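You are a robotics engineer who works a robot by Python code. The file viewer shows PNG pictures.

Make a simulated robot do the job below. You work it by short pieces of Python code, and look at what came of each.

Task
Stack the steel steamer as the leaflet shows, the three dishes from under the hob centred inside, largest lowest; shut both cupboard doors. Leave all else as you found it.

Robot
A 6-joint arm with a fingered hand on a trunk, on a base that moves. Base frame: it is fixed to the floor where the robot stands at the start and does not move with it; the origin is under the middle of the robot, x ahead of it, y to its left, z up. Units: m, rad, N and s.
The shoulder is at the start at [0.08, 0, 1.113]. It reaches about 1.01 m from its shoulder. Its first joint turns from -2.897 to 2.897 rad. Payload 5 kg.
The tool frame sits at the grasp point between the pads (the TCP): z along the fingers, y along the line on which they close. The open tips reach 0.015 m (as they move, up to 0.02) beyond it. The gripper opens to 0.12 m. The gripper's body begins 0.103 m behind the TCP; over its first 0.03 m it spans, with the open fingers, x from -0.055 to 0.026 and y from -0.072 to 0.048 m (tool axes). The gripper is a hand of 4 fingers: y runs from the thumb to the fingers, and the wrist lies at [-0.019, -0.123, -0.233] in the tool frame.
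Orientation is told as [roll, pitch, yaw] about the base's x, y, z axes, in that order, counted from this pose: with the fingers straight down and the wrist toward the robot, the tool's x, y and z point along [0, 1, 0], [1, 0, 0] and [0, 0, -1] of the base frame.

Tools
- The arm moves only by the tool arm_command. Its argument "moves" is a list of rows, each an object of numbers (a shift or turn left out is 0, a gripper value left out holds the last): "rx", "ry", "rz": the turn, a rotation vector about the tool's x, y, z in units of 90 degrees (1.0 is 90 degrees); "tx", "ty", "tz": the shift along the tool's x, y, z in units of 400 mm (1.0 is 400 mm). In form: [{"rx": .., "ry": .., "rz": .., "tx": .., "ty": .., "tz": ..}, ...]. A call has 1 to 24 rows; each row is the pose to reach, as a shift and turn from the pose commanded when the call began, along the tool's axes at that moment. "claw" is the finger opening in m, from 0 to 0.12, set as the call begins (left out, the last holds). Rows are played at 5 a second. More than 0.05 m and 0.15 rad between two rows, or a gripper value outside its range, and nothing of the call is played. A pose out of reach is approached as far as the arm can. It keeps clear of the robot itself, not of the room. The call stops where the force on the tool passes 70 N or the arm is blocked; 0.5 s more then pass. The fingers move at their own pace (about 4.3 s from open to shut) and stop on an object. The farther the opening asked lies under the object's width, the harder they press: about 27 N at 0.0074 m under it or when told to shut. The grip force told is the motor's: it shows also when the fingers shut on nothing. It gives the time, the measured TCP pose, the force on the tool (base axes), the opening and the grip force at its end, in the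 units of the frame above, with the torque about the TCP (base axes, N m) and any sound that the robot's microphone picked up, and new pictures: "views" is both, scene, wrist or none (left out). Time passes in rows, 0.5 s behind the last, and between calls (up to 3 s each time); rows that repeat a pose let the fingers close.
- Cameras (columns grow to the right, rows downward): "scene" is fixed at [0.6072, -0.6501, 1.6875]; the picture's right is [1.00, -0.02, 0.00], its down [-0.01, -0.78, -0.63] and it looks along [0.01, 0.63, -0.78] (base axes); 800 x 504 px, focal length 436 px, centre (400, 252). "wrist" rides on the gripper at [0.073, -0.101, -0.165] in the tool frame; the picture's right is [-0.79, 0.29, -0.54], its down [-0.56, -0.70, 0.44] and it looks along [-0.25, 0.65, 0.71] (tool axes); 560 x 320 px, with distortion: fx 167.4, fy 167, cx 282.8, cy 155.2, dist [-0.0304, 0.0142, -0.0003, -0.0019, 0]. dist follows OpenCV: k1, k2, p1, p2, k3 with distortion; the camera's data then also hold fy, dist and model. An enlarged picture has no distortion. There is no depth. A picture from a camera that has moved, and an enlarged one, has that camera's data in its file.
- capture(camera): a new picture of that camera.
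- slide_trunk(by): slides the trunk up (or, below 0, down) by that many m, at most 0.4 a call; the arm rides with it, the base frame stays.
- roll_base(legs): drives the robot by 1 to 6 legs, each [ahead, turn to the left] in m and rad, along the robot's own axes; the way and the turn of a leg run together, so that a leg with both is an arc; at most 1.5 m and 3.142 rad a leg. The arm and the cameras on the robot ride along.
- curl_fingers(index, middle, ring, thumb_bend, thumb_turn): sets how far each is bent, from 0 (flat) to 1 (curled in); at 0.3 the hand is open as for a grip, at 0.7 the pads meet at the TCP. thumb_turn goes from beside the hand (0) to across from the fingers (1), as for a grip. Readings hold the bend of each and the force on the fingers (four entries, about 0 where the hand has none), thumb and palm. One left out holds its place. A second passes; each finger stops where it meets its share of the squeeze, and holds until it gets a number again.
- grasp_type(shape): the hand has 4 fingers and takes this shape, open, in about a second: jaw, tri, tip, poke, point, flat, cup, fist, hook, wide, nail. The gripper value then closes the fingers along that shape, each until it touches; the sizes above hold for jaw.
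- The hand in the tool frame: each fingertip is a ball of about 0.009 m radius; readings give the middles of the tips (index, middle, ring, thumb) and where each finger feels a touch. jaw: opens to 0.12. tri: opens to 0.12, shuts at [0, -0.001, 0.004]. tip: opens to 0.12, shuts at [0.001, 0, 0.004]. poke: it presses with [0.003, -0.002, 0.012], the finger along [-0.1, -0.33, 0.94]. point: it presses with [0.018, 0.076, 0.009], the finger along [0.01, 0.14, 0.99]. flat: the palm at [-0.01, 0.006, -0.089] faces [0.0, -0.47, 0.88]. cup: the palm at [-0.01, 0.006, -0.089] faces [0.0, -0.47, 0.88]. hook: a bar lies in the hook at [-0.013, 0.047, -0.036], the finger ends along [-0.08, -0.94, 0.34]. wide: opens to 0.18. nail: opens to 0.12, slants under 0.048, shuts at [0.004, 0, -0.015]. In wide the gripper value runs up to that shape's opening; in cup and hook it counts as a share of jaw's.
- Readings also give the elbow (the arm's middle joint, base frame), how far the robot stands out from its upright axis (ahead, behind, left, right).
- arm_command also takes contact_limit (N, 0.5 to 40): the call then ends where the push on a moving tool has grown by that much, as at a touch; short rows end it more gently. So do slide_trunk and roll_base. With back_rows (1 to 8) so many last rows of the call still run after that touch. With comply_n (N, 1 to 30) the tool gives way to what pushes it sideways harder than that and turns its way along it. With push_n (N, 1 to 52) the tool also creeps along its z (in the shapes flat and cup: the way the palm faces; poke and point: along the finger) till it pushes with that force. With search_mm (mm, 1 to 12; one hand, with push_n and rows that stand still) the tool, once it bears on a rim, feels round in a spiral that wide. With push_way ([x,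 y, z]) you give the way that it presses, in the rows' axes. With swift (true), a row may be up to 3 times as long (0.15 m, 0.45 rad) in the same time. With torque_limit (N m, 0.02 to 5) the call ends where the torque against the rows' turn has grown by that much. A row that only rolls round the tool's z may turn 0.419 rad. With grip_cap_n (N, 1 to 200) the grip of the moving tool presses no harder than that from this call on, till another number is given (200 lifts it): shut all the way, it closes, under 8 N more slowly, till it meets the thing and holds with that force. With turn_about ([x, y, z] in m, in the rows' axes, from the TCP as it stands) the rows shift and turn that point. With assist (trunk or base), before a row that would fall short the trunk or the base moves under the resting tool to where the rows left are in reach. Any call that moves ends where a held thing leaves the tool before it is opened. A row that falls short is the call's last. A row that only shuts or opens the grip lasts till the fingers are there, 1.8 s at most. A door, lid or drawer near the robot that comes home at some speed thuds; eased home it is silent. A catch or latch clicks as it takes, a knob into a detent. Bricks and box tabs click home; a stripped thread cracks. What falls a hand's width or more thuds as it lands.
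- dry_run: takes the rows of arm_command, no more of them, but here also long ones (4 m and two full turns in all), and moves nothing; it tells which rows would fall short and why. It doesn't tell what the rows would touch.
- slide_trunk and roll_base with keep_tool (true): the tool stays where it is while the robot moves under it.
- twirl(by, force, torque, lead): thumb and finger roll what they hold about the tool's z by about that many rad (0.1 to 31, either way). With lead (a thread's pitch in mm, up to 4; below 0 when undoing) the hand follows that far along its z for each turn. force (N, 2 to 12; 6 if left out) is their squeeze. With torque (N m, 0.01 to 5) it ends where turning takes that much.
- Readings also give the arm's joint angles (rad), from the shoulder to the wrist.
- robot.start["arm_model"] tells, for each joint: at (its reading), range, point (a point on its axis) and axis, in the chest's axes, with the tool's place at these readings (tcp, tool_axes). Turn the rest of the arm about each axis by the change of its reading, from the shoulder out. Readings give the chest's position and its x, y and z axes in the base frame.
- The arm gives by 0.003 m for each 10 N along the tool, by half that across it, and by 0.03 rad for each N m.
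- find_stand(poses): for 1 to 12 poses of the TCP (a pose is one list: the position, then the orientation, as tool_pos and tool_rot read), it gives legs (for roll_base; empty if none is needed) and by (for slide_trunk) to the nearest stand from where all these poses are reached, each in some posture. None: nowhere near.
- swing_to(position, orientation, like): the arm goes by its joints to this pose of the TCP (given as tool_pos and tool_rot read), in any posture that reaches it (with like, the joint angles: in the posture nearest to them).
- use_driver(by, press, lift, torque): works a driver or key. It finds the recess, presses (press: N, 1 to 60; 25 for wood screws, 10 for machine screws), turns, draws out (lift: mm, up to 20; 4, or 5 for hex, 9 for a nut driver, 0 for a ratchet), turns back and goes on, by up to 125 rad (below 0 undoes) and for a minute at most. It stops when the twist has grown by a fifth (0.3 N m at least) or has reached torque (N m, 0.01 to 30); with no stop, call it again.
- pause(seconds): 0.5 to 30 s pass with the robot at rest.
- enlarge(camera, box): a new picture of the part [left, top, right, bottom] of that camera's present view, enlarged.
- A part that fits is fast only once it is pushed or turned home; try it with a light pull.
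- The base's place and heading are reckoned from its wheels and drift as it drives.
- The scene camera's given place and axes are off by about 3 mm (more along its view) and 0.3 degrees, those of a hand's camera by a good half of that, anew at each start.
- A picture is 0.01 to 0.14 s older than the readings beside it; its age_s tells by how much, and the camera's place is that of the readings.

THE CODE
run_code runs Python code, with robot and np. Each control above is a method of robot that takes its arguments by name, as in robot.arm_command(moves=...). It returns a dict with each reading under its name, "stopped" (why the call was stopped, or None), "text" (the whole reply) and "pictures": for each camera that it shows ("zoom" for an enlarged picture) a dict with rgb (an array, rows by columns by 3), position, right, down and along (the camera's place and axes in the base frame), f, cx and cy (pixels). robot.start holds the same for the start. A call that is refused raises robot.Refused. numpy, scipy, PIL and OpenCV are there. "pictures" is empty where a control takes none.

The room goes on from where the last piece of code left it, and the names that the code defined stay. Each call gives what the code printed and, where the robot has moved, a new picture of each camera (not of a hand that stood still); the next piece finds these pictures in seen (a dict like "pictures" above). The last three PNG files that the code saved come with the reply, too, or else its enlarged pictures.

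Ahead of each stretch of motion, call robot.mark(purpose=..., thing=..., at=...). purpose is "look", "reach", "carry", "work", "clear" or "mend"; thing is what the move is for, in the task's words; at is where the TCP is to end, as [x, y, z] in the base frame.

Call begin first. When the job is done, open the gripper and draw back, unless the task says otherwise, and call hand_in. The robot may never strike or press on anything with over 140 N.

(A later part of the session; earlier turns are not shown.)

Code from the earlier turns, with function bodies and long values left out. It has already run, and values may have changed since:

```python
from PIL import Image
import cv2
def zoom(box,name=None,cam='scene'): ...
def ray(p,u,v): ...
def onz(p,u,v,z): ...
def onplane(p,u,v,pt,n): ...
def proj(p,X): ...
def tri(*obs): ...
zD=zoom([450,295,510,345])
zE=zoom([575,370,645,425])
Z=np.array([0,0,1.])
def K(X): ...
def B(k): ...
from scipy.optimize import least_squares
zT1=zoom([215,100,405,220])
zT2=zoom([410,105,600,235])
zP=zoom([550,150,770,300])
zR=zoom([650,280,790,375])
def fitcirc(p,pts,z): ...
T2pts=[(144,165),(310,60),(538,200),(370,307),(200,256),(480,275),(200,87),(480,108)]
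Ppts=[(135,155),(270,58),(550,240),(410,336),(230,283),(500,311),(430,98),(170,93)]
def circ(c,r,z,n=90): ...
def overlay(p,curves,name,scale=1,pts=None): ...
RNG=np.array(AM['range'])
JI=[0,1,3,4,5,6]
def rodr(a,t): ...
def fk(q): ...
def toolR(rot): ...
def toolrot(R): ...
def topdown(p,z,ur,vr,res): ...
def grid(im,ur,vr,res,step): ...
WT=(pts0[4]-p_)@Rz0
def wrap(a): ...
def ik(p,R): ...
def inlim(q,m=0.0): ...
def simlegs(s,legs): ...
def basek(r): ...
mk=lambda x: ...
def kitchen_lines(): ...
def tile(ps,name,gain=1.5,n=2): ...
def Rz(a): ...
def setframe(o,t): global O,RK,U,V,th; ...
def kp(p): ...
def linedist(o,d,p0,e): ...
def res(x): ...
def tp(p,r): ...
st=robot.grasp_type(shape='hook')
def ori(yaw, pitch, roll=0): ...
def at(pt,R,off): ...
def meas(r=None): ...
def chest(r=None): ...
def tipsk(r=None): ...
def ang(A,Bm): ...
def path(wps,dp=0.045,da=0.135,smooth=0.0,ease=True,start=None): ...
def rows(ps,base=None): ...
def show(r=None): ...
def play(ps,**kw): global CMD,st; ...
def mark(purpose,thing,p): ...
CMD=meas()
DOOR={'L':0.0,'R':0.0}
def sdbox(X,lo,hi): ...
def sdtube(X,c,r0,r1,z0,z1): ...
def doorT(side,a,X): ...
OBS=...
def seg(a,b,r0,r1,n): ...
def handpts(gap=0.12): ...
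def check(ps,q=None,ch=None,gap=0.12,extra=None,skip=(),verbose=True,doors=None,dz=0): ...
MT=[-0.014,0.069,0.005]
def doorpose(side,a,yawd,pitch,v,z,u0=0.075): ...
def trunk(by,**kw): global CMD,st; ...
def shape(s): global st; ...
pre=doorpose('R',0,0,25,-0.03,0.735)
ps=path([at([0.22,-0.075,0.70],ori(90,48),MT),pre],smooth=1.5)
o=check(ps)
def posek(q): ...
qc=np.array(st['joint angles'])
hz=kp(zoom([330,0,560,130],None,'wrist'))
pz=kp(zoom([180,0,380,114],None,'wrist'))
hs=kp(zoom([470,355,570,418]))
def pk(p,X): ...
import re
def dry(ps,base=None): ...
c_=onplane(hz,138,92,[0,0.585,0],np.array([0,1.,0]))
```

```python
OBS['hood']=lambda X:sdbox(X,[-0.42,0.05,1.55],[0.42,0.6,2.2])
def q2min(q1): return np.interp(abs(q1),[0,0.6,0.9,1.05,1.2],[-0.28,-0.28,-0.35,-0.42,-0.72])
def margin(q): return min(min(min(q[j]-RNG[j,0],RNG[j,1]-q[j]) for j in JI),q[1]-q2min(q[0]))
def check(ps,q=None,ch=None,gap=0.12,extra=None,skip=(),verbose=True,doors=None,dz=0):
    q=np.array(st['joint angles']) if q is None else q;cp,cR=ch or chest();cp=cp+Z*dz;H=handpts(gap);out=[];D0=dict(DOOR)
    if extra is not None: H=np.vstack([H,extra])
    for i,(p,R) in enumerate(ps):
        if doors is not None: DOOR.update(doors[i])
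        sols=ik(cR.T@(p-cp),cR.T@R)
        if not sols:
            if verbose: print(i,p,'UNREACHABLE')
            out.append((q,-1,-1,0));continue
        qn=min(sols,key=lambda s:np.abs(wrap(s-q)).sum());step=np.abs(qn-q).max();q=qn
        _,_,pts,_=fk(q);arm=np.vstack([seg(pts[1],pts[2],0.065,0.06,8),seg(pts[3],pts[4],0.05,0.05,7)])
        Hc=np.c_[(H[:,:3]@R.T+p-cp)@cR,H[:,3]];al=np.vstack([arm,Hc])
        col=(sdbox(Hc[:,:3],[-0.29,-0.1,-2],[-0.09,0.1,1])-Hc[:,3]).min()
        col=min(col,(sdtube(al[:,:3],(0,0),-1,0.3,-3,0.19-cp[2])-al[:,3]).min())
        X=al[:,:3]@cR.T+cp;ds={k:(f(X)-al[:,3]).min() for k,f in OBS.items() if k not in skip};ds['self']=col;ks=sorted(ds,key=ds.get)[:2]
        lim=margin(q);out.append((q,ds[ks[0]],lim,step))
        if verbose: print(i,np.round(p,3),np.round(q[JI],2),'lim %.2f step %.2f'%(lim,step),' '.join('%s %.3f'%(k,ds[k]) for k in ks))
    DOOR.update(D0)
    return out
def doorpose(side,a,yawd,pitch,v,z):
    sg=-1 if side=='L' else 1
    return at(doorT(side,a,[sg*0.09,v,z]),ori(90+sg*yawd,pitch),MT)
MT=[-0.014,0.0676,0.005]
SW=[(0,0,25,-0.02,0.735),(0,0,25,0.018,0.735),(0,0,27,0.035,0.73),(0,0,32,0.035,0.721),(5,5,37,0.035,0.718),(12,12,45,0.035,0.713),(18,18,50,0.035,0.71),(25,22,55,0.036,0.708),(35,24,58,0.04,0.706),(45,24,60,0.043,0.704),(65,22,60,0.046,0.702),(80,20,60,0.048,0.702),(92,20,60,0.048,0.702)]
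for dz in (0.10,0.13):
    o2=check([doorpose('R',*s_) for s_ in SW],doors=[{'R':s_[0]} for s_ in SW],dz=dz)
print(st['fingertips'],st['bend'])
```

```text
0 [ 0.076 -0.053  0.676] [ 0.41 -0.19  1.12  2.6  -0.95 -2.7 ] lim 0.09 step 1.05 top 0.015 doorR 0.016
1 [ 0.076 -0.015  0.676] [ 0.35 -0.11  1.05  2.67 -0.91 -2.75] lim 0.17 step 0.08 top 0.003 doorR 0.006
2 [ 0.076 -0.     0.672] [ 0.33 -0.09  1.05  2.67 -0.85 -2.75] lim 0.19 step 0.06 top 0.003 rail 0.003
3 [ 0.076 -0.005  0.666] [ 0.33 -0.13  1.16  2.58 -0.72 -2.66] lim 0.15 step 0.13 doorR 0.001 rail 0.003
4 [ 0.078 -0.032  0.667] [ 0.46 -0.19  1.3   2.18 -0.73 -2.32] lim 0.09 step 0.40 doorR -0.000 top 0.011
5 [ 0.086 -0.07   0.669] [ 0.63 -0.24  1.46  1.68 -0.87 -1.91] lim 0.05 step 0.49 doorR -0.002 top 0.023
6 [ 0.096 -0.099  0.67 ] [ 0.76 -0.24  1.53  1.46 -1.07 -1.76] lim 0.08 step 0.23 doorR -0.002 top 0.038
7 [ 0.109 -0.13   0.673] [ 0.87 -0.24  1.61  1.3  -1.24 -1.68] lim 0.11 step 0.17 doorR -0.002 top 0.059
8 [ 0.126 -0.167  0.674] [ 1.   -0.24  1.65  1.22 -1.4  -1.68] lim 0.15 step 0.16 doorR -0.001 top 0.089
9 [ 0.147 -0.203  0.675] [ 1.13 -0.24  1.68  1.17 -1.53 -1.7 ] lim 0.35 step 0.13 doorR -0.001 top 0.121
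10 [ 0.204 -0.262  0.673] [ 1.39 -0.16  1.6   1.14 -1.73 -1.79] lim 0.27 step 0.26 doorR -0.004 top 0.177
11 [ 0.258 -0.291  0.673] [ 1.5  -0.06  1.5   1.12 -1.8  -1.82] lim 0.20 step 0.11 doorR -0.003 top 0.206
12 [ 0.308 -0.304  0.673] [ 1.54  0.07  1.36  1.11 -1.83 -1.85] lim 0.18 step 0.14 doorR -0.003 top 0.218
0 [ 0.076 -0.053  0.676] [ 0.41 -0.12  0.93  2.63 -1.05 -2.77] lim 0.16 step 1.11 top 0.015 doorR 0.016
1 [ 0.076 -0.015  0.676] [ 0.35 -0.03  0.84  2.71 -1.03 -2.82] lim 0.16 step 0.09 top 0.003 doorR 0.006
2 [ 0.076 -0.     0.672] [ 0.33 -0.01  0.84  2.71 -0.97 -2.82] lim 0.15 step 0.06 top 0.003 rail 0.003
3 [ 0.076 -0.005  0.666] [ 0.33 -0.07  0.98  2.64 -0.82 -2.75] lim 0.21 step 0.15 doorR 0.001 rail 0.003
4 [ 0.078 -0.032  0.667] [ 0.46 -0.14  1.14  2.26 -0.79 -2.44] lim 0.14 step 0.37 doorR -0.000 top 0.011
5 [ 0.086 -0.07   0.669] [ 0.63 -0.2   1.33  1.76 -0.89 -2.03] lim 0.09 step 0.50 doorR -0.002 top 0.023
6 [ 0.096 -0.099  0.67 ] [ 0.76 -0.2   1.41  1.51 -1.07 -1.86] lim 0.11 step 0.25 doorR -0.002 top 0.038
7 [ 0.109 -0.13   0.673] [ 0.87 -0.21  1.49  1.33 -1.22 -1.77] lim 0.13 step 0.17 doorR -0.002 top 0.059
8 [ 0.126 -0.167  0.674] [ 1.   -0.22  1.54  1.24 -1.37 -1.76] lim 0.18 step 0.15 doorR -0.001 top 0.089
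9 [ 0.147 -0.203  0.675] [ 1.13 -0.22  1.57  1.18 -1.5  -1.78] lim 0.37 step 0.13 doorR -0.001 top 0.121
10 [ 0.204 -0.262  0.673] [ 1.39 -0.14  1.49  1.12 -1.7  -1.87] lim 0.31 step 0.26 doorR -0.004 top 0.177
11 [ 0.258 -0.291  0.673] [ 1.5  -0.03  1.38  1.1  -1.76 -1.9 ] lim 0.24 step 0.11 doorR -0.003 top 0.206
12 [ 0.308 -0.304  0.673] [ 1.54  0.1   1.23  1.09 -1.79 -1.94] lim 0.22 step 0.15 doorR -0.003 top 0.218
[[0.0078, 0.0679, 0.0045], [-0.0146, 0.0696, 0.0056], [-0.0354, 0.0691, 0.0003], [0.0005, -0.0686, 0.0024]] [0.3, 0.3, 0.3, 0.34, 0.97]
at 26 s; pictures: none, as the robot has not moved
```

```python
MT=[-0.014,0.069,0.005]
def go(ps,minclear=0.01,force=False,ck={},verbose=False,**kw):
    o=check(ps,verbose=False,**ck)
    bad=min(x[1] for x in o)<minclear or min(x[2] for x in o)<0.02
    print('rows',len(ps),'clear %.3f lim %.2f step %.2f'%(min(x[1] for x in o),min(x[2] for x in o),max(x[3] for x in o)))
    if verbose or bad: check(ps,**ck)
    if bad and not force: raise RuntimeError('path not clear')
    return play(ps,**kw)
trunk(0.11,keep_tool=True);CMD=meas()
go(path([doorpose('R',0,0,25,-0.02,0.735)],dp=0.035,da=0.08),claw=0.12)
print(tipsk(),st['fingertips'])
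wz=kp(zoom([255,105,365,170],None,'wrist'));wz['rgb']=np.clip(wz['rgb']*2.,0,255).astype(np.uint8)
def uline(v,z,u0=-0.3,u1=0.4): return np.c_[np.linspace(u0,u1,40),np.full(40,v),np.full(40,z)]
overlay(wz,[uline(0,0.721,-0.05,0.2),uline(-0.014,0.76,-0.05,0.2),uline(0.048,0.76,-0.05,0.2),uline(-0.014,0.8,-0.05,0.2)],'a.png',2,tipsk())
hs=kp(zoom([460,310,550,380]));overlay(hs,[uline(0,0.721),uline(-0.014,0.76)],'b.png',1,tipsk())
```

```text
t 29.9 stop: None | p [ 0.1676 -0.114   0.6624] err mm [-0.1  1.1  1.1] deg [0.11 0.12 0.24] F [-0.4 -0.6  0.2] T [0.03 0.04 0.01] gap 0.114 grip 0.0 ff [0.0, 0.1, 0.1, 0.0, 0.0, 0.1] q [0.888, -0.248, 0.0, 1.374, 1.792, -0.948, -2.063] chest z 1.3128
rows 5 clear 0.015 lim 0.06 step 0.22
t 31.4 stop: None | p [ 0.0763 -0.055   0.675 ] err mm [ 0.3 -1.3  0.4] deg [ 0.04  0.56 -0.22] F [0.  0.3 0.8] T [-0.01 -0.03 -0.02] gap 0.114 grip 0.1 ff [0.1, 0.0, 0.0, 0.1, 0.1, 0.1] q [0.408, -0.175, 0.0, 1.066, 2.62, -0.976, -2.724] chest z 1.3127
   > joints allow a turn about the tool's z of: [0.175, -1.571]
[[ 0.0692 -0.0222  0.7347]
 [ 0.0916 -0.0206  0.7356]
 [ 0.1124 -0.0257  0.7372]
 [ 0.0751 -0.0817  0.6118]] [[0.0078, 0.0679, 0.0045], [-0.0146, 0.0696, 0.0056], [-0.0354, 0.0691, 0.0003], [0.0005, -0.0686, 0.0024]]
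at 32 s; pictures: scene, wrist, a.png, b.png
```

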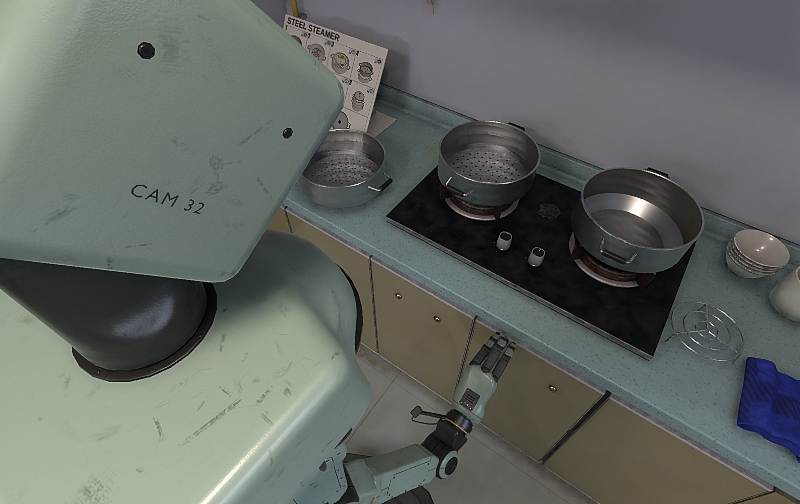

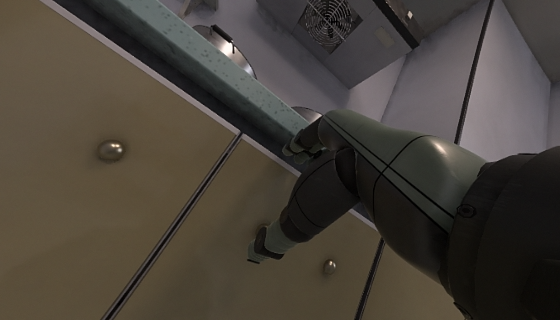

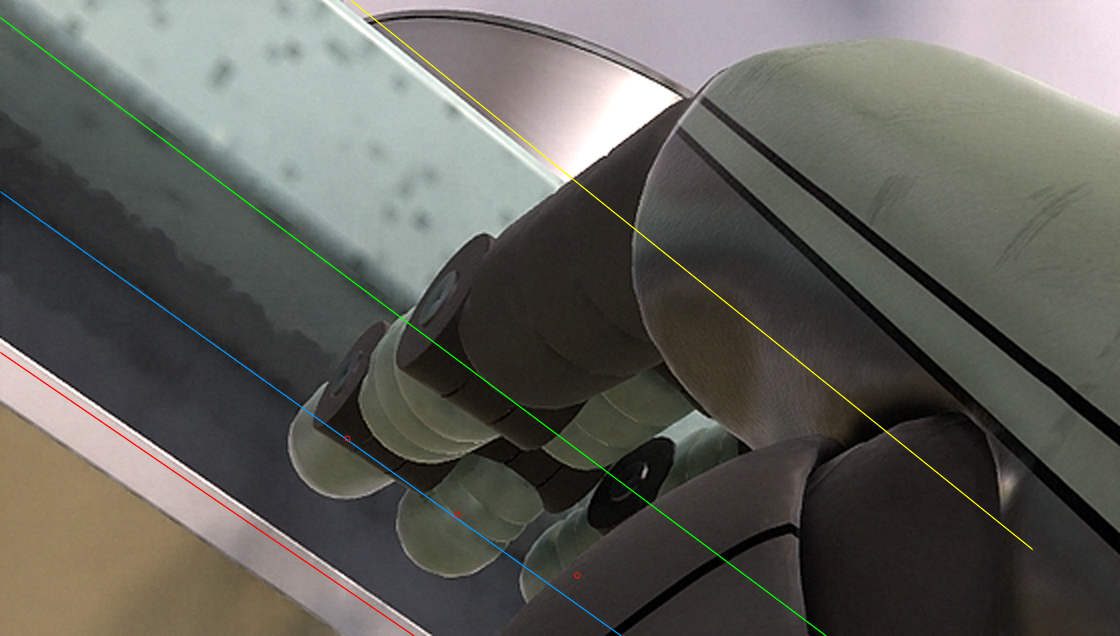

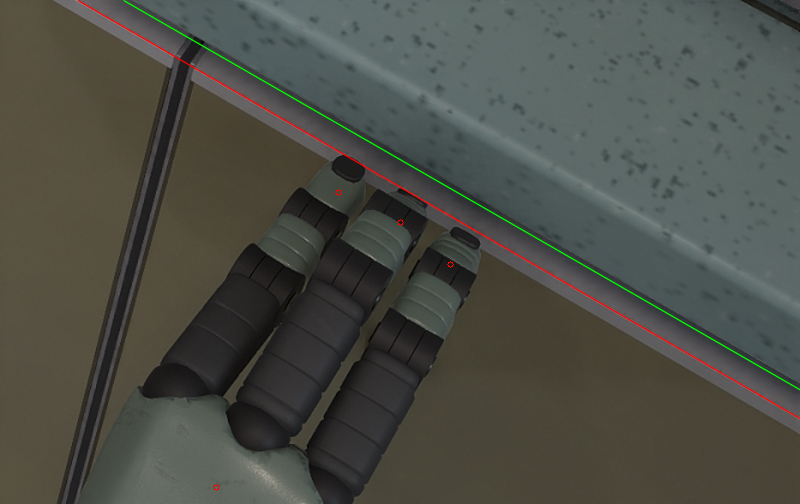

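```python
ps=path([doorpose('R',0,0,23,0.015,0.734),doorpose('R',0,0,26,0.033,0.731),doorpose('R',0,0,31,0.034,0.719)],dp=0.008,da=0.04,smooth=0.4)
play(ps,contact_limit=5)
print(tipsk(),st['fingertips'])
wz=kp(zoom([255,105,365,170],None,'wrist'));wz['rgb']=np.clip(wz['rgb']*2.,0,255).astype(np.uint8)
overlay(wz,[],'a.png',2,tipsk())
```

```text
t 36.2 stop: stopped in row 6: the force on the tool changed by as much as was asked; the commanded pose now lies on the row's line, as far along as the tool got | p [ 0.0756 -0.0257  0.6712] err mm [ -0.4 -19.8   8.8] deg [ 7.93  0.38 -0.38] F [-0.4 -2.9 -4.1] T [ 0.25  0.03 -0.05] gap 0.1135 grip 0.0 ff [0.0, 5.6, 0.0, 0.0, 0.0, 0.0] q [0.353, -0.08, 0.0, 0.925, 2.712, -1.03, -2.808] chest z 1.3127
   > touch: [-, [-0.0138, 0.0856, -0.0261], -, -]
   > joints allow a turn about the tool's z of: [0.0, -1.396]
   > stopped in row 6: the force on the tool changed by as much as was asked; the commanded pose now lies on the row's line, as far along as the tool got
[[ 0.0684  0.0051  0.732 ]
 [ 0.0912  0.0052  0.7302]
 [ 0.1116  0.0015  0.7344]
 [ 0.0744 -0.0503  0.6072]] [[0.0078, 0.0679, 0.0045], [-0.015, 0.0665, 0.0053], [-0.0354, 0.0691, 0.0003], [0.0005, -0.0686, 0.0024]]
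at 36 s; pictures: scene, wrist, a.png
```

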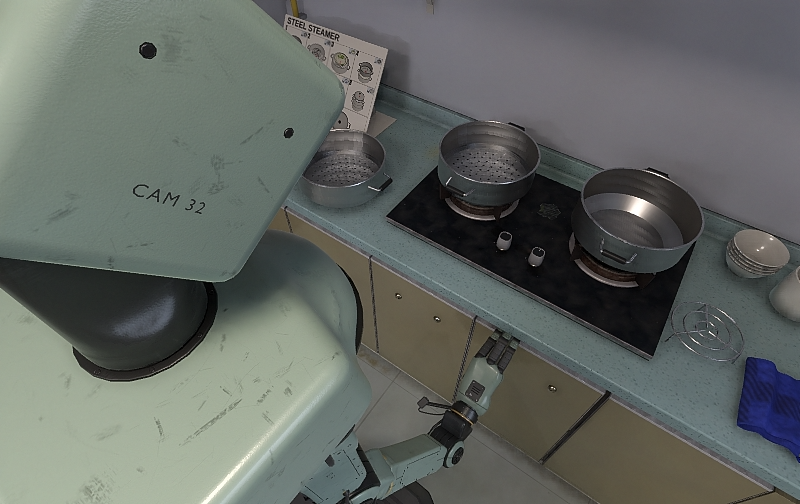

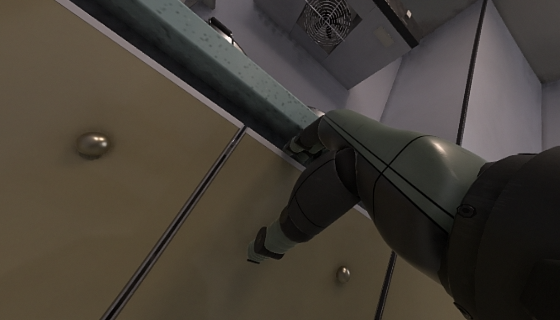

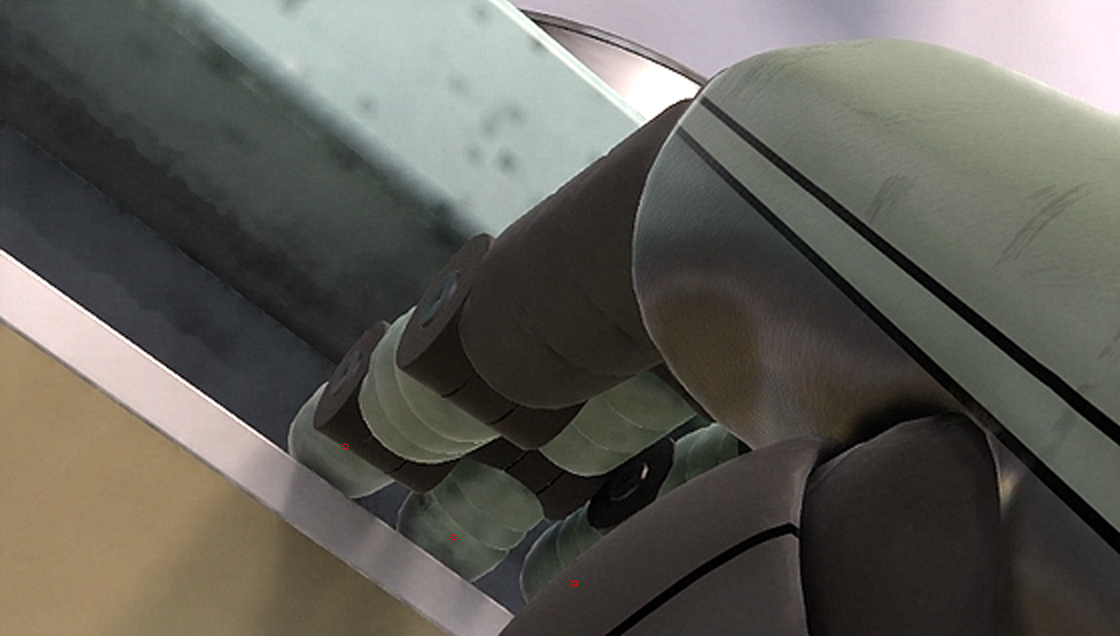

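```python
def handpts(gap=0.12):
    S=[];y=gap/2+0.009
    for x,dz,bl in ((0.008,0,0.006),(-0.014,0.001,0.021),(-0.036,-0.004,0.011)):
        kn=np.array([x,0.039,-0.080+dz]);tip=np.array([x,y,0.004+dz-max(0,y-0.069)*0.6]);d=tip-kn;nrm=np.array([0,d[2],-d[1]])/np.linalg.norm(d)
        pip=kn+d*0.49+nrm*bl;dip=kn+d*0.79+nrm*bl*0.72
        S+=[seg(kn,pip,0.013,0.0105,6),seg(pip,dip,0.0105,0.0095,5),seg(dip,tip,0.009,0.009,5)]
    tb=np.array([0.005,-0.03,-0.095]);tt=np.array([0,-y-0.001,0.003-max(0,y-0.069)*0.6])
    S+=[seg(tb,tb+(tt-tb)*0.42,0.018,0.014,5),seg(tb+(tt-tb)*0.42,tt,0.012,0.0095,9)]
    for x in (0.006,-0.016,-0.038): S.append(seg([x,0.03,-0.088],[x,-0.045,-0.135],0.016,0.022,6))
    S.append(seg([-0.019,-0.06,-0.15],WT,0.036,0.05,5));S.append(np.array([[*WT,0.062],[0.073,-0.101,-0.165,0.025]]));S.append(seg([0.073,-0.11,-0.175],[0,-0.095,-0.195],0.018,0.018,4))
    return np.vstack(S)
OBS['top']=lambda X:sdbox(X,[-1.15,-0.016,0.76],[1.6,0.6,0.81])
INS=[(0,0,14,0.008,0.7315),(0,0,14.5,0.02,0.731),(0,0,17,0.028,0.728),(0,0,21,0.033,0.723),(0,0,26,0.034,0.719)]
SW=[(3,3,29,0.034,0.718),(6,7,36,0.034,0.716),(12,16,48,0.035,0.712),(18,22,53,0.035,0.71),(25,25,57,0.036,0.708),(35,26,59,0.04,0.706),(45,25,60,0.043,0.704),(65,22,60,0.048,0.702),(80,20,60,0.05,0.702),(92,20,60,0.05,0.702)]
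o2=check([doorpose('R',*s_) for s_ in INS+SW],doors=[{'R':s_[0]} for s_ in INS+SW],dz=-0.025)
```

```text
0 [ 0.076 -0.014  0.666] [ 0.33  0.05  0.68  2.79 -1.29 -2.89] lim 0.07 step 0.26 doorR 0.001 top 0.005
1 [ 0.076 -0.002  0.665] [ 0.32  0.07  0.66  2.8  -1.27 -2.9 ] lim 0.06 step 0.02 doorR 0.001 top 0.004
2 [0.076 0.003 0.663] [ 0.31  0.04  0.74  2.79 -1.18 -2.88] lim 0.07 step 0.09 doorR 0.000 top 0.003
3 [0.076 0.004 0.66 ] [ 0.32 -0.02  0.88  2.75 -1.04 -2.84] lim 0.11 step 0.14 doorR -0.003 top 0.004
4 [ 0.076 -0.001  0.659] [ 0.32 -0.09  1.04  2.68 -0.88 -2.76] lim 0.18 step 0.17 doorR -0.005 top 0.005
5 [ 0.077 -0.017  0.66 ] [ 0.4  -0.14  1.15  2.47 -0.84 -2.58] lim 0.14 step 0.21 doorR -0.006 top 0.004
6 [ 0.08  -0.038  0.663] [ 0.5  -0.2   1.33  2.1  -0.78 -2.24] lim 0.08 step 0.38 doorR -0.006 top 0.006
7 [ 0.091 -0.073  0.67 ] [ 0.68 -0.23  1.55  1.51 -0.96 -1.74] lim 0.07 step 0.59 doorR -0.005 top 0.016
8 [ 0.102 -0.101  0.672] [ 0.78 -0.21  1.61  1.34 -1.17 -1.64] lim 0.11 step 0.21 doorR -0.005 top 0.033
9 [ 0.113 -0.131  0.675] [ 0.87 -0.22  1.67  1.24 -1.31 -1.61] lim 0.13 step 0.14 doorR -0.004 top 0.055
10 [ 0.129 -0.168  0.675] [ 1.   -0.23  1.7   1.19 -1.45 -1.63] lim 0.17 step 0.14 doorR 0.000 top 0.088
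11 [ 0.149 -0.204  0.674] [ 1.13 -0.24  1.72  1.17 -1.57 -1.66] lim 0.35 step 0.14 doorR -0.001 top 0.120
12 [ 0.203 -0.262  0.672] [ 1.39 -0.17  1.66  1.14 -1.75 -1.74] lim 0.26 step 0.25 doorR -0.002 top 0.176
13 [ 0.256 -0.292  0.672] [ 1.5  -0.07  1.56  1.13 -1.82 -1.78] lim 0.18 step 0.12 doorR -0.002 top 0.205
14 [ 0.307 -0.305  0.672] [ 1.54  0.06  1.42  1.12 -1.85 -1.8 ] lim 0.15 step 0.14 doorR -0.001 top 0.218
at 36 s; pictures: none, as the robot has not moved
```

```python
trunk(-0.025,keep_tool=True);CMD=meas()
INS=[(0,0,15,0.010,0.7315),(0,0,14.5,0.02,0.7315),(0,0,17,0.029,0.7295),(0,0,21,0.034,0.725),(0,0,27,0.035,0.720)]
ps=path([doorpose('R',*s_) for s_ in INS],dp=0.007,da=0.04,smooth=0.3)
play(ps,contact_limit=9)
print(tipsk(),st['fingertips'])
```

```text
t 39.6 stop: None | p [ 0.0754 -0.0257  0.6708] err mm [-0.1  0.  -0.4] deg [ 0.01  0.22 -0.05] F [ 0.2 -3.4 -8.3] T [ 0.21  0.07 -0.04] gap 0.1139 grip 0.1 ff [0.0, 8.7, 0.1, 0.0, 0.0, 0.0] q [0.351, -0.136, 0.0, 1.073, 2.69, -0.944, -2.759] chest z 1.2905
   > touch: [-, [-0.0148, 0.0853, -0.0271], -, -]
t 42.1 stop: stopped in row 9: the force on the tool changed by as much as was asked; the commanded pose now lies on the row's line, as far along as the tool got | p [0.0763 0.0003 0.6659] err mm [0.3 1.1 5.1] deg [11.49  0.34 -0.01] F [-0.5 -1.3 -8. ] T [0.28 0.13 0.  ] gap 0.1128 grip 0.1 ff [1.6, 9.1, 0.1, 0.0, 0.1, 0.0] q [0.312, 0.047, 0.0, 0.71, 2.803, -1.227, -2.887] chest z 1.2888
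   > touch: [[0.0088, 0.0532, -0.0165], [-0.0133, 0.0862, -0.0406], -, -]
   > joints allow a turn about the tool's z of: [0.0, -0.524]
   > stopped in row 9: the force on the tool changed by as much as was asked; the commanded pose now lies on the row's line, as far along as the tool got
[[ 0.0681  0.0222  0.7312]
 [ 0.09    0.0234  0.7312]
 [ 0.1121  0.0191  0.7322]
 [ 0.0754 -0.0157  0.5992]] [[0.0085, 0.0687, 0.0037], [-0.0134, 0.0692, 0.0048], [-0.0354, 0.0691, 0.0003], [0.0005, -0.0686, 0.0024]]
at 42 s; pictures: scene, wrist
```

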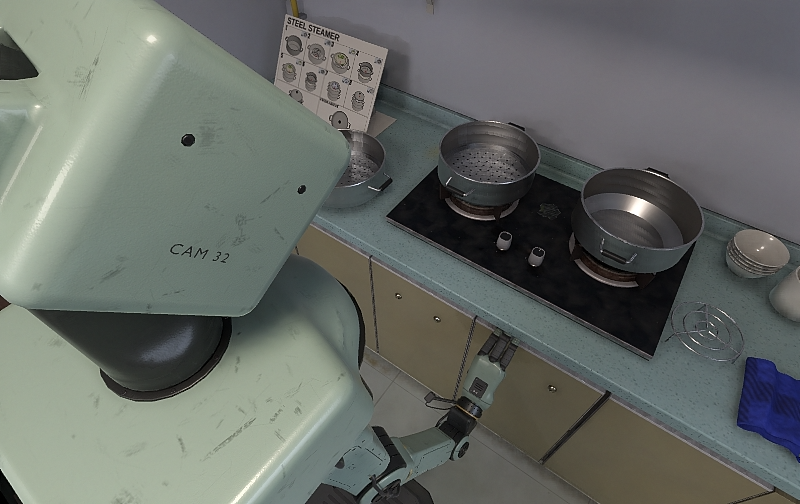

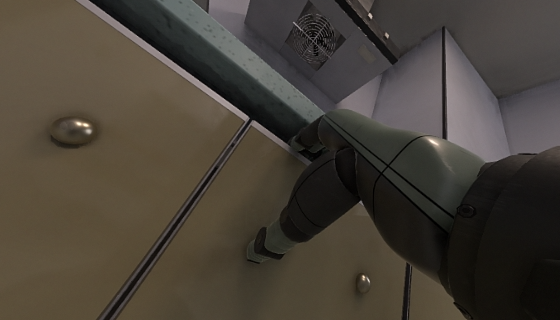

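```python
mark('work','right cupboard door',doorpose('R',92,20,60,0.05,0.702)[0])
WP=[(0,0,19,0.032,0.726),(0,0,24,0.034,0.722),(2,2,27,0.034,0.720),(4,4,32,0.034,0.719),(7,8,39,0.035,0.717),(11,15,47,0.036,0.713)]
ps=path([doorpose('R',*s_) for s_ in WP],dp=0.008,da=0.05,smooth=0.3)
play(ps,contact_limit=25)
print(tipsk(),st['fingertips'])
```

```text
t 46.5 stop: None | p [ 0.0898 -0.0662  0.6768] err mm [0.8 0.8 7.2] deg [ 0.27 -0.23  0.21] F [-2.2 -0.7 12.1] T [0.45 0.17 0.11] gap 0.1122 grip 0.1 ff [11.7, 1.5, 0.0, 0.1, 0.0, 0.0] q [0.653, -0.23, 0.0, 1.557, 1.539, -0.93, -1.754] chest z 1.2879
   > touch: [[0.0101, 0.0603, -0.004], [-0.0164, 0.0904, -0.0272], -, -]
   > joints allow a turn about the tool's z of: [0.175, -2.094]
[[ 0.0673 -0.0184  0.7205]
 [ 0.0889 -0.0083  0.7252]
 [ 0.111  -0.0074  0.723 ]
 [ 0.1027 -0.1148  0.6279]] [[0.009, 0.0679, 0.0037], [-0.0146, 0.074, 0.0032], [-0.0361, 0.0688, 0.0015], [0.0006, -0.0701, 0.0012]]
at 47 s; pictures: scene, wrist
```

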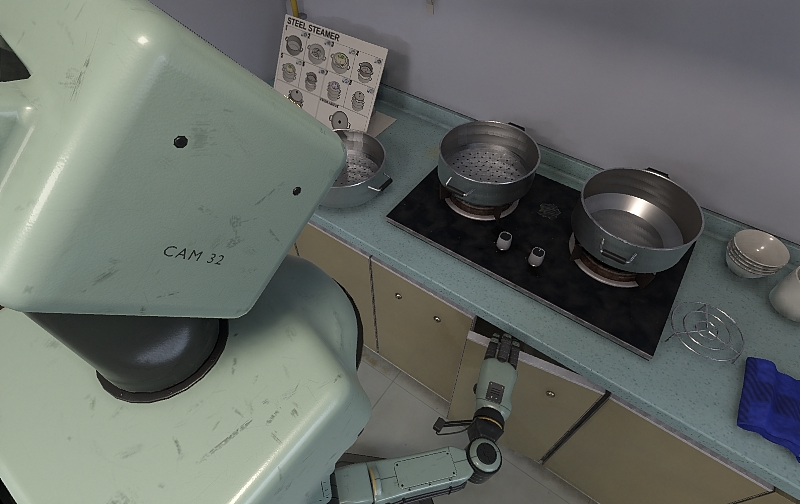

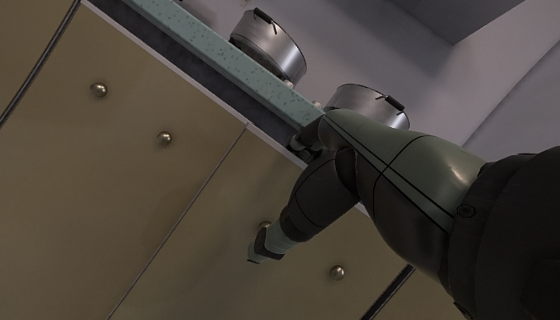

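```python
hs=kp(zoom([455,305,555,370]));overlay(hs,[],'a.png',1,tipsk())
hs2=kp(zoom([570,370,630,410],'b.png'))
```

```text
at 49 s; pictures: a.png, b.png
```

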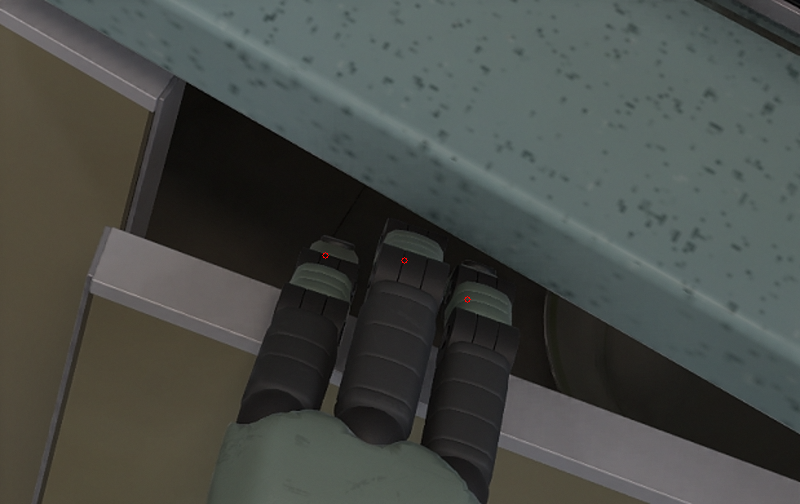

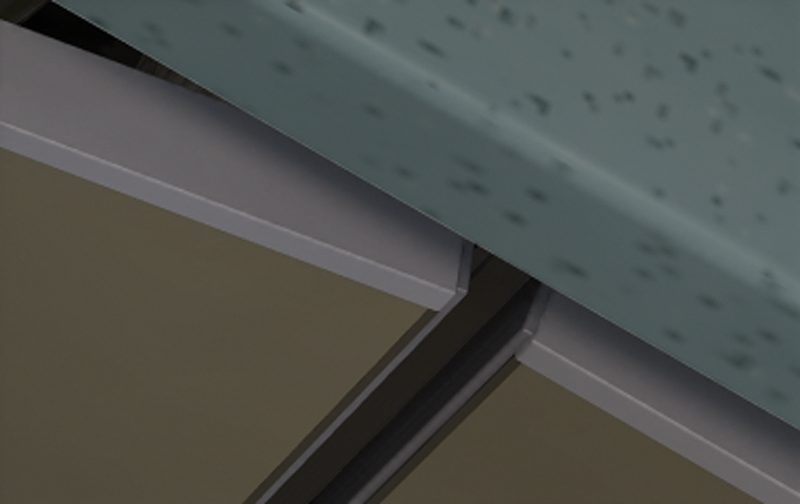

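```python
zt=0.718
f0=onz(hs,92,277,zt);r0=onz(hs,111,228,zt);f1_=onz(hs2,457,293,zt);print(f0,r0,f1_)
print('angle',np.degrees(np.arctan2(*(f1_-f0)[[1,0]])),'len',np.linalg.norm(f1_-f0),'thick',np.linalg.norm(r0-f0))
print('shut corners',onz(kp(zE),350,213,zt),onz(kp(zD),364,245,zt), 'left door',onz(hs,158,98,zt))
p,R=meas();print(p+R@np.array([0.0101, 0.0603, -0.004]))
```

```text
[ 0.0104 -0.067   0.718 ] [ 0.0066 -0.0484  0.718 ] [0.3341 0.0025 0.718 ]
angle 12.117731834528048 len 0.3311066825021436 thick 0.019031549096862936
shut corners [0.3341 0.0025 0.718 ] [0.0029 0.002  0.718 ] left door [-0.0049  0.0024  0.718 ]
[ 0.069  -0.0291  0.7209]
at 49 s; pictures: none, as the robot has not moved
```

```python
HINGE={'L':np.array([-0.336,0.001,0]),'R':np.array([0.334,0.001,0])}
SW=[(12,17,51,0.041,0.722),(14,19,54,0.042,0.715),(18,22,56,0.040,0.711),(25,25,58,0.039,0.708),(35,26,59,0.04,0.706),(45,25,60,0.043,0.704),(55,24,60,0.046,0.703),(65,22,60,0.048,0.702),(76,20,60,0.05,0.702),(88,20,60,0.05,0.702)]
ps=path([doorpose('R',*s_) for s_ in SW[:3]],dp=0.009,da=0.04,ease=False)
ps+=path([doorpose('R',*s_) for s_ in SW[3:]],dp=0.019,da=0.06,start=ps[-1])
print(len(ps),dry(ps))
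play(ps)
print(tipsk())
```

```text
23 every row is in reach
t 56.0 stop: None | p [ 0.2858 -0.3047  0.6773] err mm [ 1.1 -0.3  5.5] deg [-0.89 -0.33  0.18] F [ 0.4 -0.2 -0.8] T [-0.   -0.01  0.  ] gap 0.1126 grip 0.0 ff [0.1, 0.0, 0.1, 0.0, 0.1, 0.1] q [1.534, -0.005, 0.0, 1.515, 1.112, -1.861, -1.773] chest z 1.288
   > joints allow a turn about the tool's z of: [3.316, -0.349]
[[ 0.2565 -0.2507  0.7058]
 [ 0.2777 -0.2416  0.7081]
 [ 0.2989 -0.2358  0.7107]
 [ 0.3056 -0.361   0.6422]]
at 56 s; pictures: scene, wrist
```

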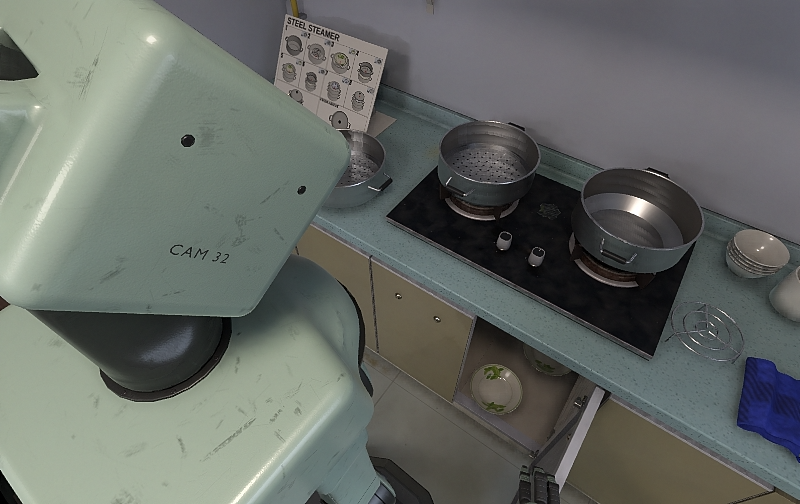

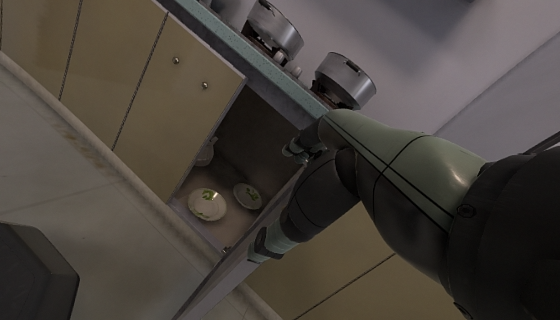

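```python
CMD=meas();DOOR['R']=88
def bright(p,g=0.55):
    p=dict(p);x=p['rgb'].astype(float);x=x/np.percentile(x,99.7);p['rgb']=(np.clip(x,0,1)**g*255).astype(np.uint8);return p
def kz(box,cam='scene',name=None,g=0.7,scale=1):
    p=bright(kp(zoom(box,None,cam)),g)
    if scale!=1:
        p['rgb']=cv2.resize(p['rgb'],None,fx=scale,fy=scale,interpolation=cv2.INTER_CUBIC)
        for k in('f','cx','cy'): p[k]*=scale
    if name: Image.fromarray(p['rgb']).save(name)
    return p
W3=kp(seen['wrist'])
cs=kz([440,320,620,450],'scene','a.png');cw=kz([150,120,310,240],'wrist','b.png',scale=2);pw=kz([200,0,400,120],'wrist','c.png',scale=2)
```

```text
at 59 s; pictures: a.png, b.png, c.png
```

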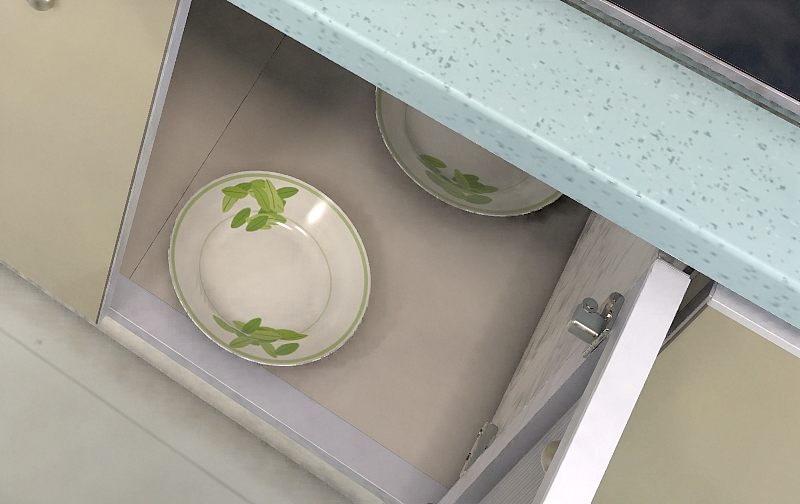

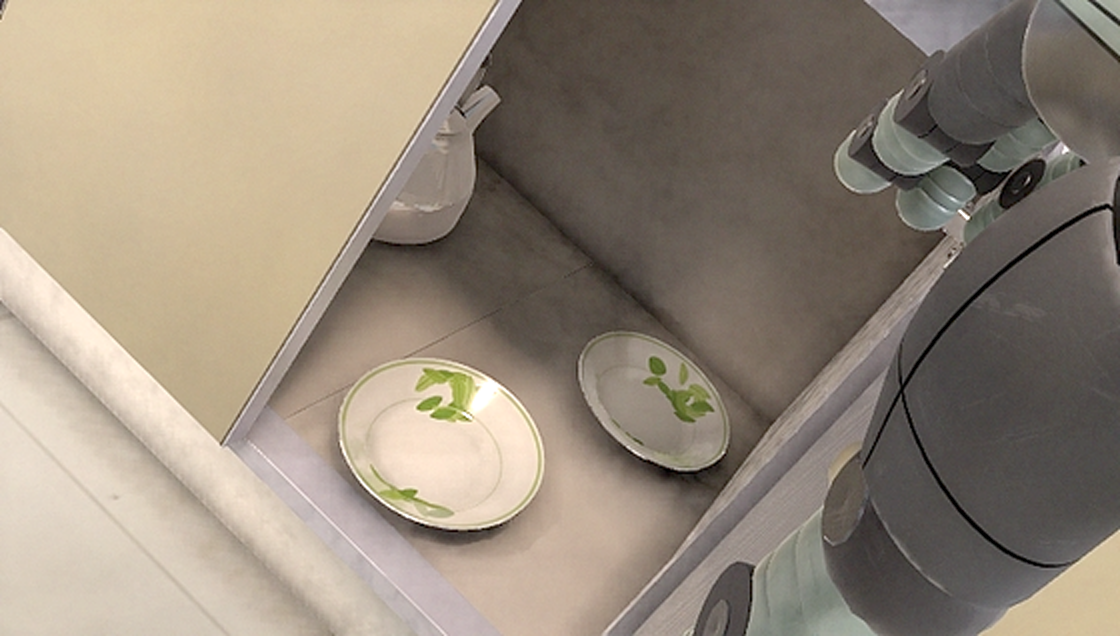

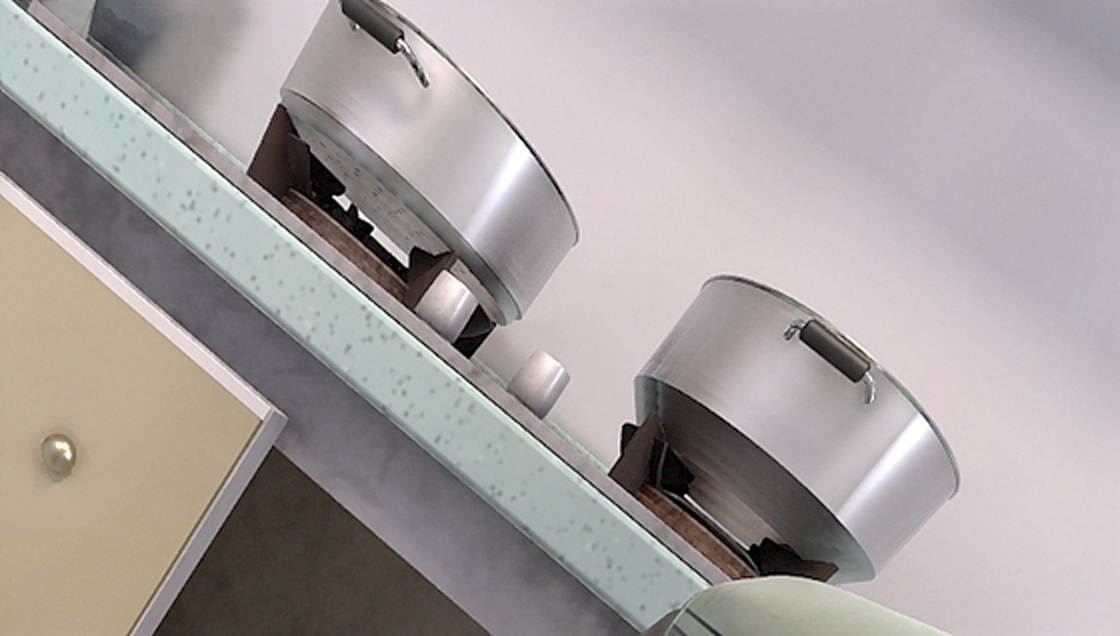

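```python
def circk(c,r,z,n=120,a0=0,a1=360):
    t=np.radians(np.linspace(a0,a1,n));return np.c_[c[0]+r*np.cos(t),c[1]+r*np.sin(t),np.full(n,z)]
def pixdist(p,curve,pts):
    q=proj(p,curve);a_=q[:-1];d=q[1:]-a_;out=[]
    for x in np.array(pts,float):
        t=np.clip(((x-a_)*d).sum(1)/((d*d).sum(1)+1e-12),0,1);e=x-a_-d*t[:,None];n=np.linalg.norm(e,axis=1);i=n.argmin()
        out.append(n[i]*np.sign(d[i,0]*e[i,1]-d[i,1]*e[i,0])/p['f']*((curve[i]-p['position'])@p['along']))
    return np.array(out)
def fit3(obs,x0,fix={}):
    def f(x):
        x=x.copy()
        for k,v in fix.items(): x[k]=v
        return np.concatenate([pixdist(p,circk(x[:2],x[3],x[2],360),pts) for p,pts in obs])
    s=least_squares(f,np.array(x0,float),loss='soft_l1',f_scale=0.001);x=s.x
    for k,v in fix.items(): x[k]=v
    return x,np.sqrt(np.mean(s.fun**2))
from scipy.ndimage import map_coordinates,gaussian_filter
def snap(p,x,arcs=((0,360),),w=6,sign=0,n=60):
    g=gaussian_filter(p['rgb'].astype(float).mean(2),1.0);out=[]
    for a0,a1 in arcs:
        m=max(3,int(n*(a1-a0)/360));q=proj(p,circk(x[:2],x[3],x[2],m,a0,a1));q2=proj(p,circk(x[:2],x[3],x[2],m,a0+.1,a1+.1));c=proj(p,x[:3])[0]
        for a_,b_ in zip(q,q2):
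            t=(b_-a_)/np.linalg.norm(b_-a_);nn=np.array([t[1],-t[0]]);nn*=np.sign(nn@(a_-c))
            s=np.arange(-w,w+.01,.25);P=a_+s[:,None]*nn-0.5
            if P.min()<1 or P[:,0].max()>g.shape[1]-2 or P[:,1].max()>g.shape[0]-2: continue
            d=np.gradient(map_coordinates(g,[P[:,1],P[:,0]],order=1));d=np.abs(d) if sign==0 else d*sign
            out.append(a_+s[d.argmax()]*nn)
    return np.array(out)
x,e=fit3([(cs,[(168,258),(255,171),(370,275),(285,366),(200,330),(335,205)]),(cw,[(338,428),(425,358),(546,462),(465,530),(380,502),(510,392)])],[0.1,0.15,0.15,0.09]);print(x,e)
A1=snap(cs,x,sign=-1);A2=snap(cw,x,sign=-1);xN,e=fit3([(cs,A1),(cw,A2)],x);print('near',xN,e)
x,e=fit3([(cs,[(376,105),(400,170),(460,208),(510,215),(555,199)]),(cw,[(578,372),(620,332),(690,360),(730,430),(690,470),(620,440)])],[0.2,0.35,0.15,0.09]);print(x,e)
B1=snap(cs,x,((190,330),),sign=-1);B2=snap(cw,x,sign=-1);xF,e=fit3([(cs,B1),(cw,B2)],x);print('far',xF,e)
for z in (0.14,0.15,0.16): print(z,fit3([(cs,A1)],xN,{2:z}),fit3([(cw,A2)],xN,{2:z}),fit3([(cw,B2)],xF,{2:z}))
kP,kT2,kT1,kR=kp(zP),kp(zT2),kp(zT1),kp(zR)
xP,e=fit3([(kP,Ppts),(pw,[(720,276),(780,291),(840,325),(900,378),(945,440),(960,480)])],[0.21,0.33,0.98,0.132]);print('pot',xP,e)
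xT2,e=fit3([(kT2,T2pts),(pw,[(385,5),(450,55),(510,115),(560,182),(579,230)])],[-0.18,0.33,0.96,0.132]);print('T2',xT2,e)
print('pot shoulder',fit3([(pw,[(650,375),(700,390),(760,422),(820,475),(860,530),(874,565)])],[0.21,0.33,0.9,0.13],{0:xP[0],1:xP[1]}))
print('T2 shoulder',fit3([(pw,[(290,89),(340,106),(400,146),(460,205),(500,262),(523,312)])],[0.21,0.33,0.88,0.13],{0:xT2[0],1:xT2[1]}))
print('T2 bottom',fit3([(pw,[(310,120),(350,138),(400,175),(450,225),(490,282),(505,318)])],[0.21,0.33,0.87,0.12],{0:xT2[0],1:xT2[1]}))
print('rail bottom',onplane(pw,273,447,[0,0.048,0],np.array([0,1.,0])),onplane(pw,490,635,[0,0.048,0],np.array([0,1.,0])))
print('floor seam',tri((cs,130,278),(cw,284,419)))
overlay(cs,[circk(xN,xN[3],xN[2]),circk(xF,xF[3],xF[2])],'a.png');overlay(cw,[circk(xN,xN[3],xN[2]),circk(xF,xF[3],xF[2])],'b.png')
overlay(pw,[circk(xP,xP[3],xP[2]),circk(xT2,xT2[3],xT2[2])],'c.png')
```

```text
[0.101  0.1349 0.1369 0.0948] 0.0008135438598285842
near [0.101  0.1357 0.1362 0.0948] 0.0011130713106137858
[0.2013 0.3939 0.1364 0.103 ] 0.0013656806066384153
far [0.2019 0.3936 0.1363 0.1036] 0.0011337595934910074
0.14 (array([0.101 , 0.1339, 0.14  , 0.0944]), np.float64(0.0008188410583810047)) (array([0.1023, 0.1321, 0.14  , 0.0944]), np.float64(0.0013174346514126158)) (array([0.2024, 0.3884, 0.14  , 0.1031]), np.float64(0.0009929224382837936))
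0.15 (array([0.1014, 0.1293, 0.15  , 0.0938]), np.float64(0.0008134881932593532)) (array([0.1051, 0.1222, 0.15  , 0.0929]), np.float64(0.0012964103716615735)) (array([0.2036, 0.3745, 0.15  , 0.1014]), np.float64(0.0009771188472898953))
0.16 (array([0.1019, 0.1247, 0.16  , 0.0932]), np.float64(0.0008081410780427522)) (array([0.1078, 0.1124, 0.16  , 0.0914]), np.float64(0.0012753960581912598)) (array([0.2048, 0.3607, 0.16  , 0.0998]), np.float64(0.0009613174610327649))
pot [0.209  0.3233 0.9851 0.1315] 0.0015044275312311904
T2 [-0.1767  0.3217  0.9682  0.132 ] 0.0011208042066302689
pot shoulder (array([0.209 , 0.3233, 0.9107, 0.1229]), np.float64(0.0022318324298077857))
T2 shoulder (array([-0.1767,  0.3217,  0.9397,  0.1953]), np.float64(0.018671667866198303))
T2 bottom (array([-0.1767,  0.3217,  0.8864,  0.1255]), np.float64(0.003932259072836107))
rail bottom [-0.0166  0.048   0.6965] [0.169  0.048  0.6966]
floor seam (array([-0.0035,  0.0621,  0.1015]), [0.00014544301373686655, 0.00014544301373688924])
at 59 s; pictures: a.png, b.png, c.png
```

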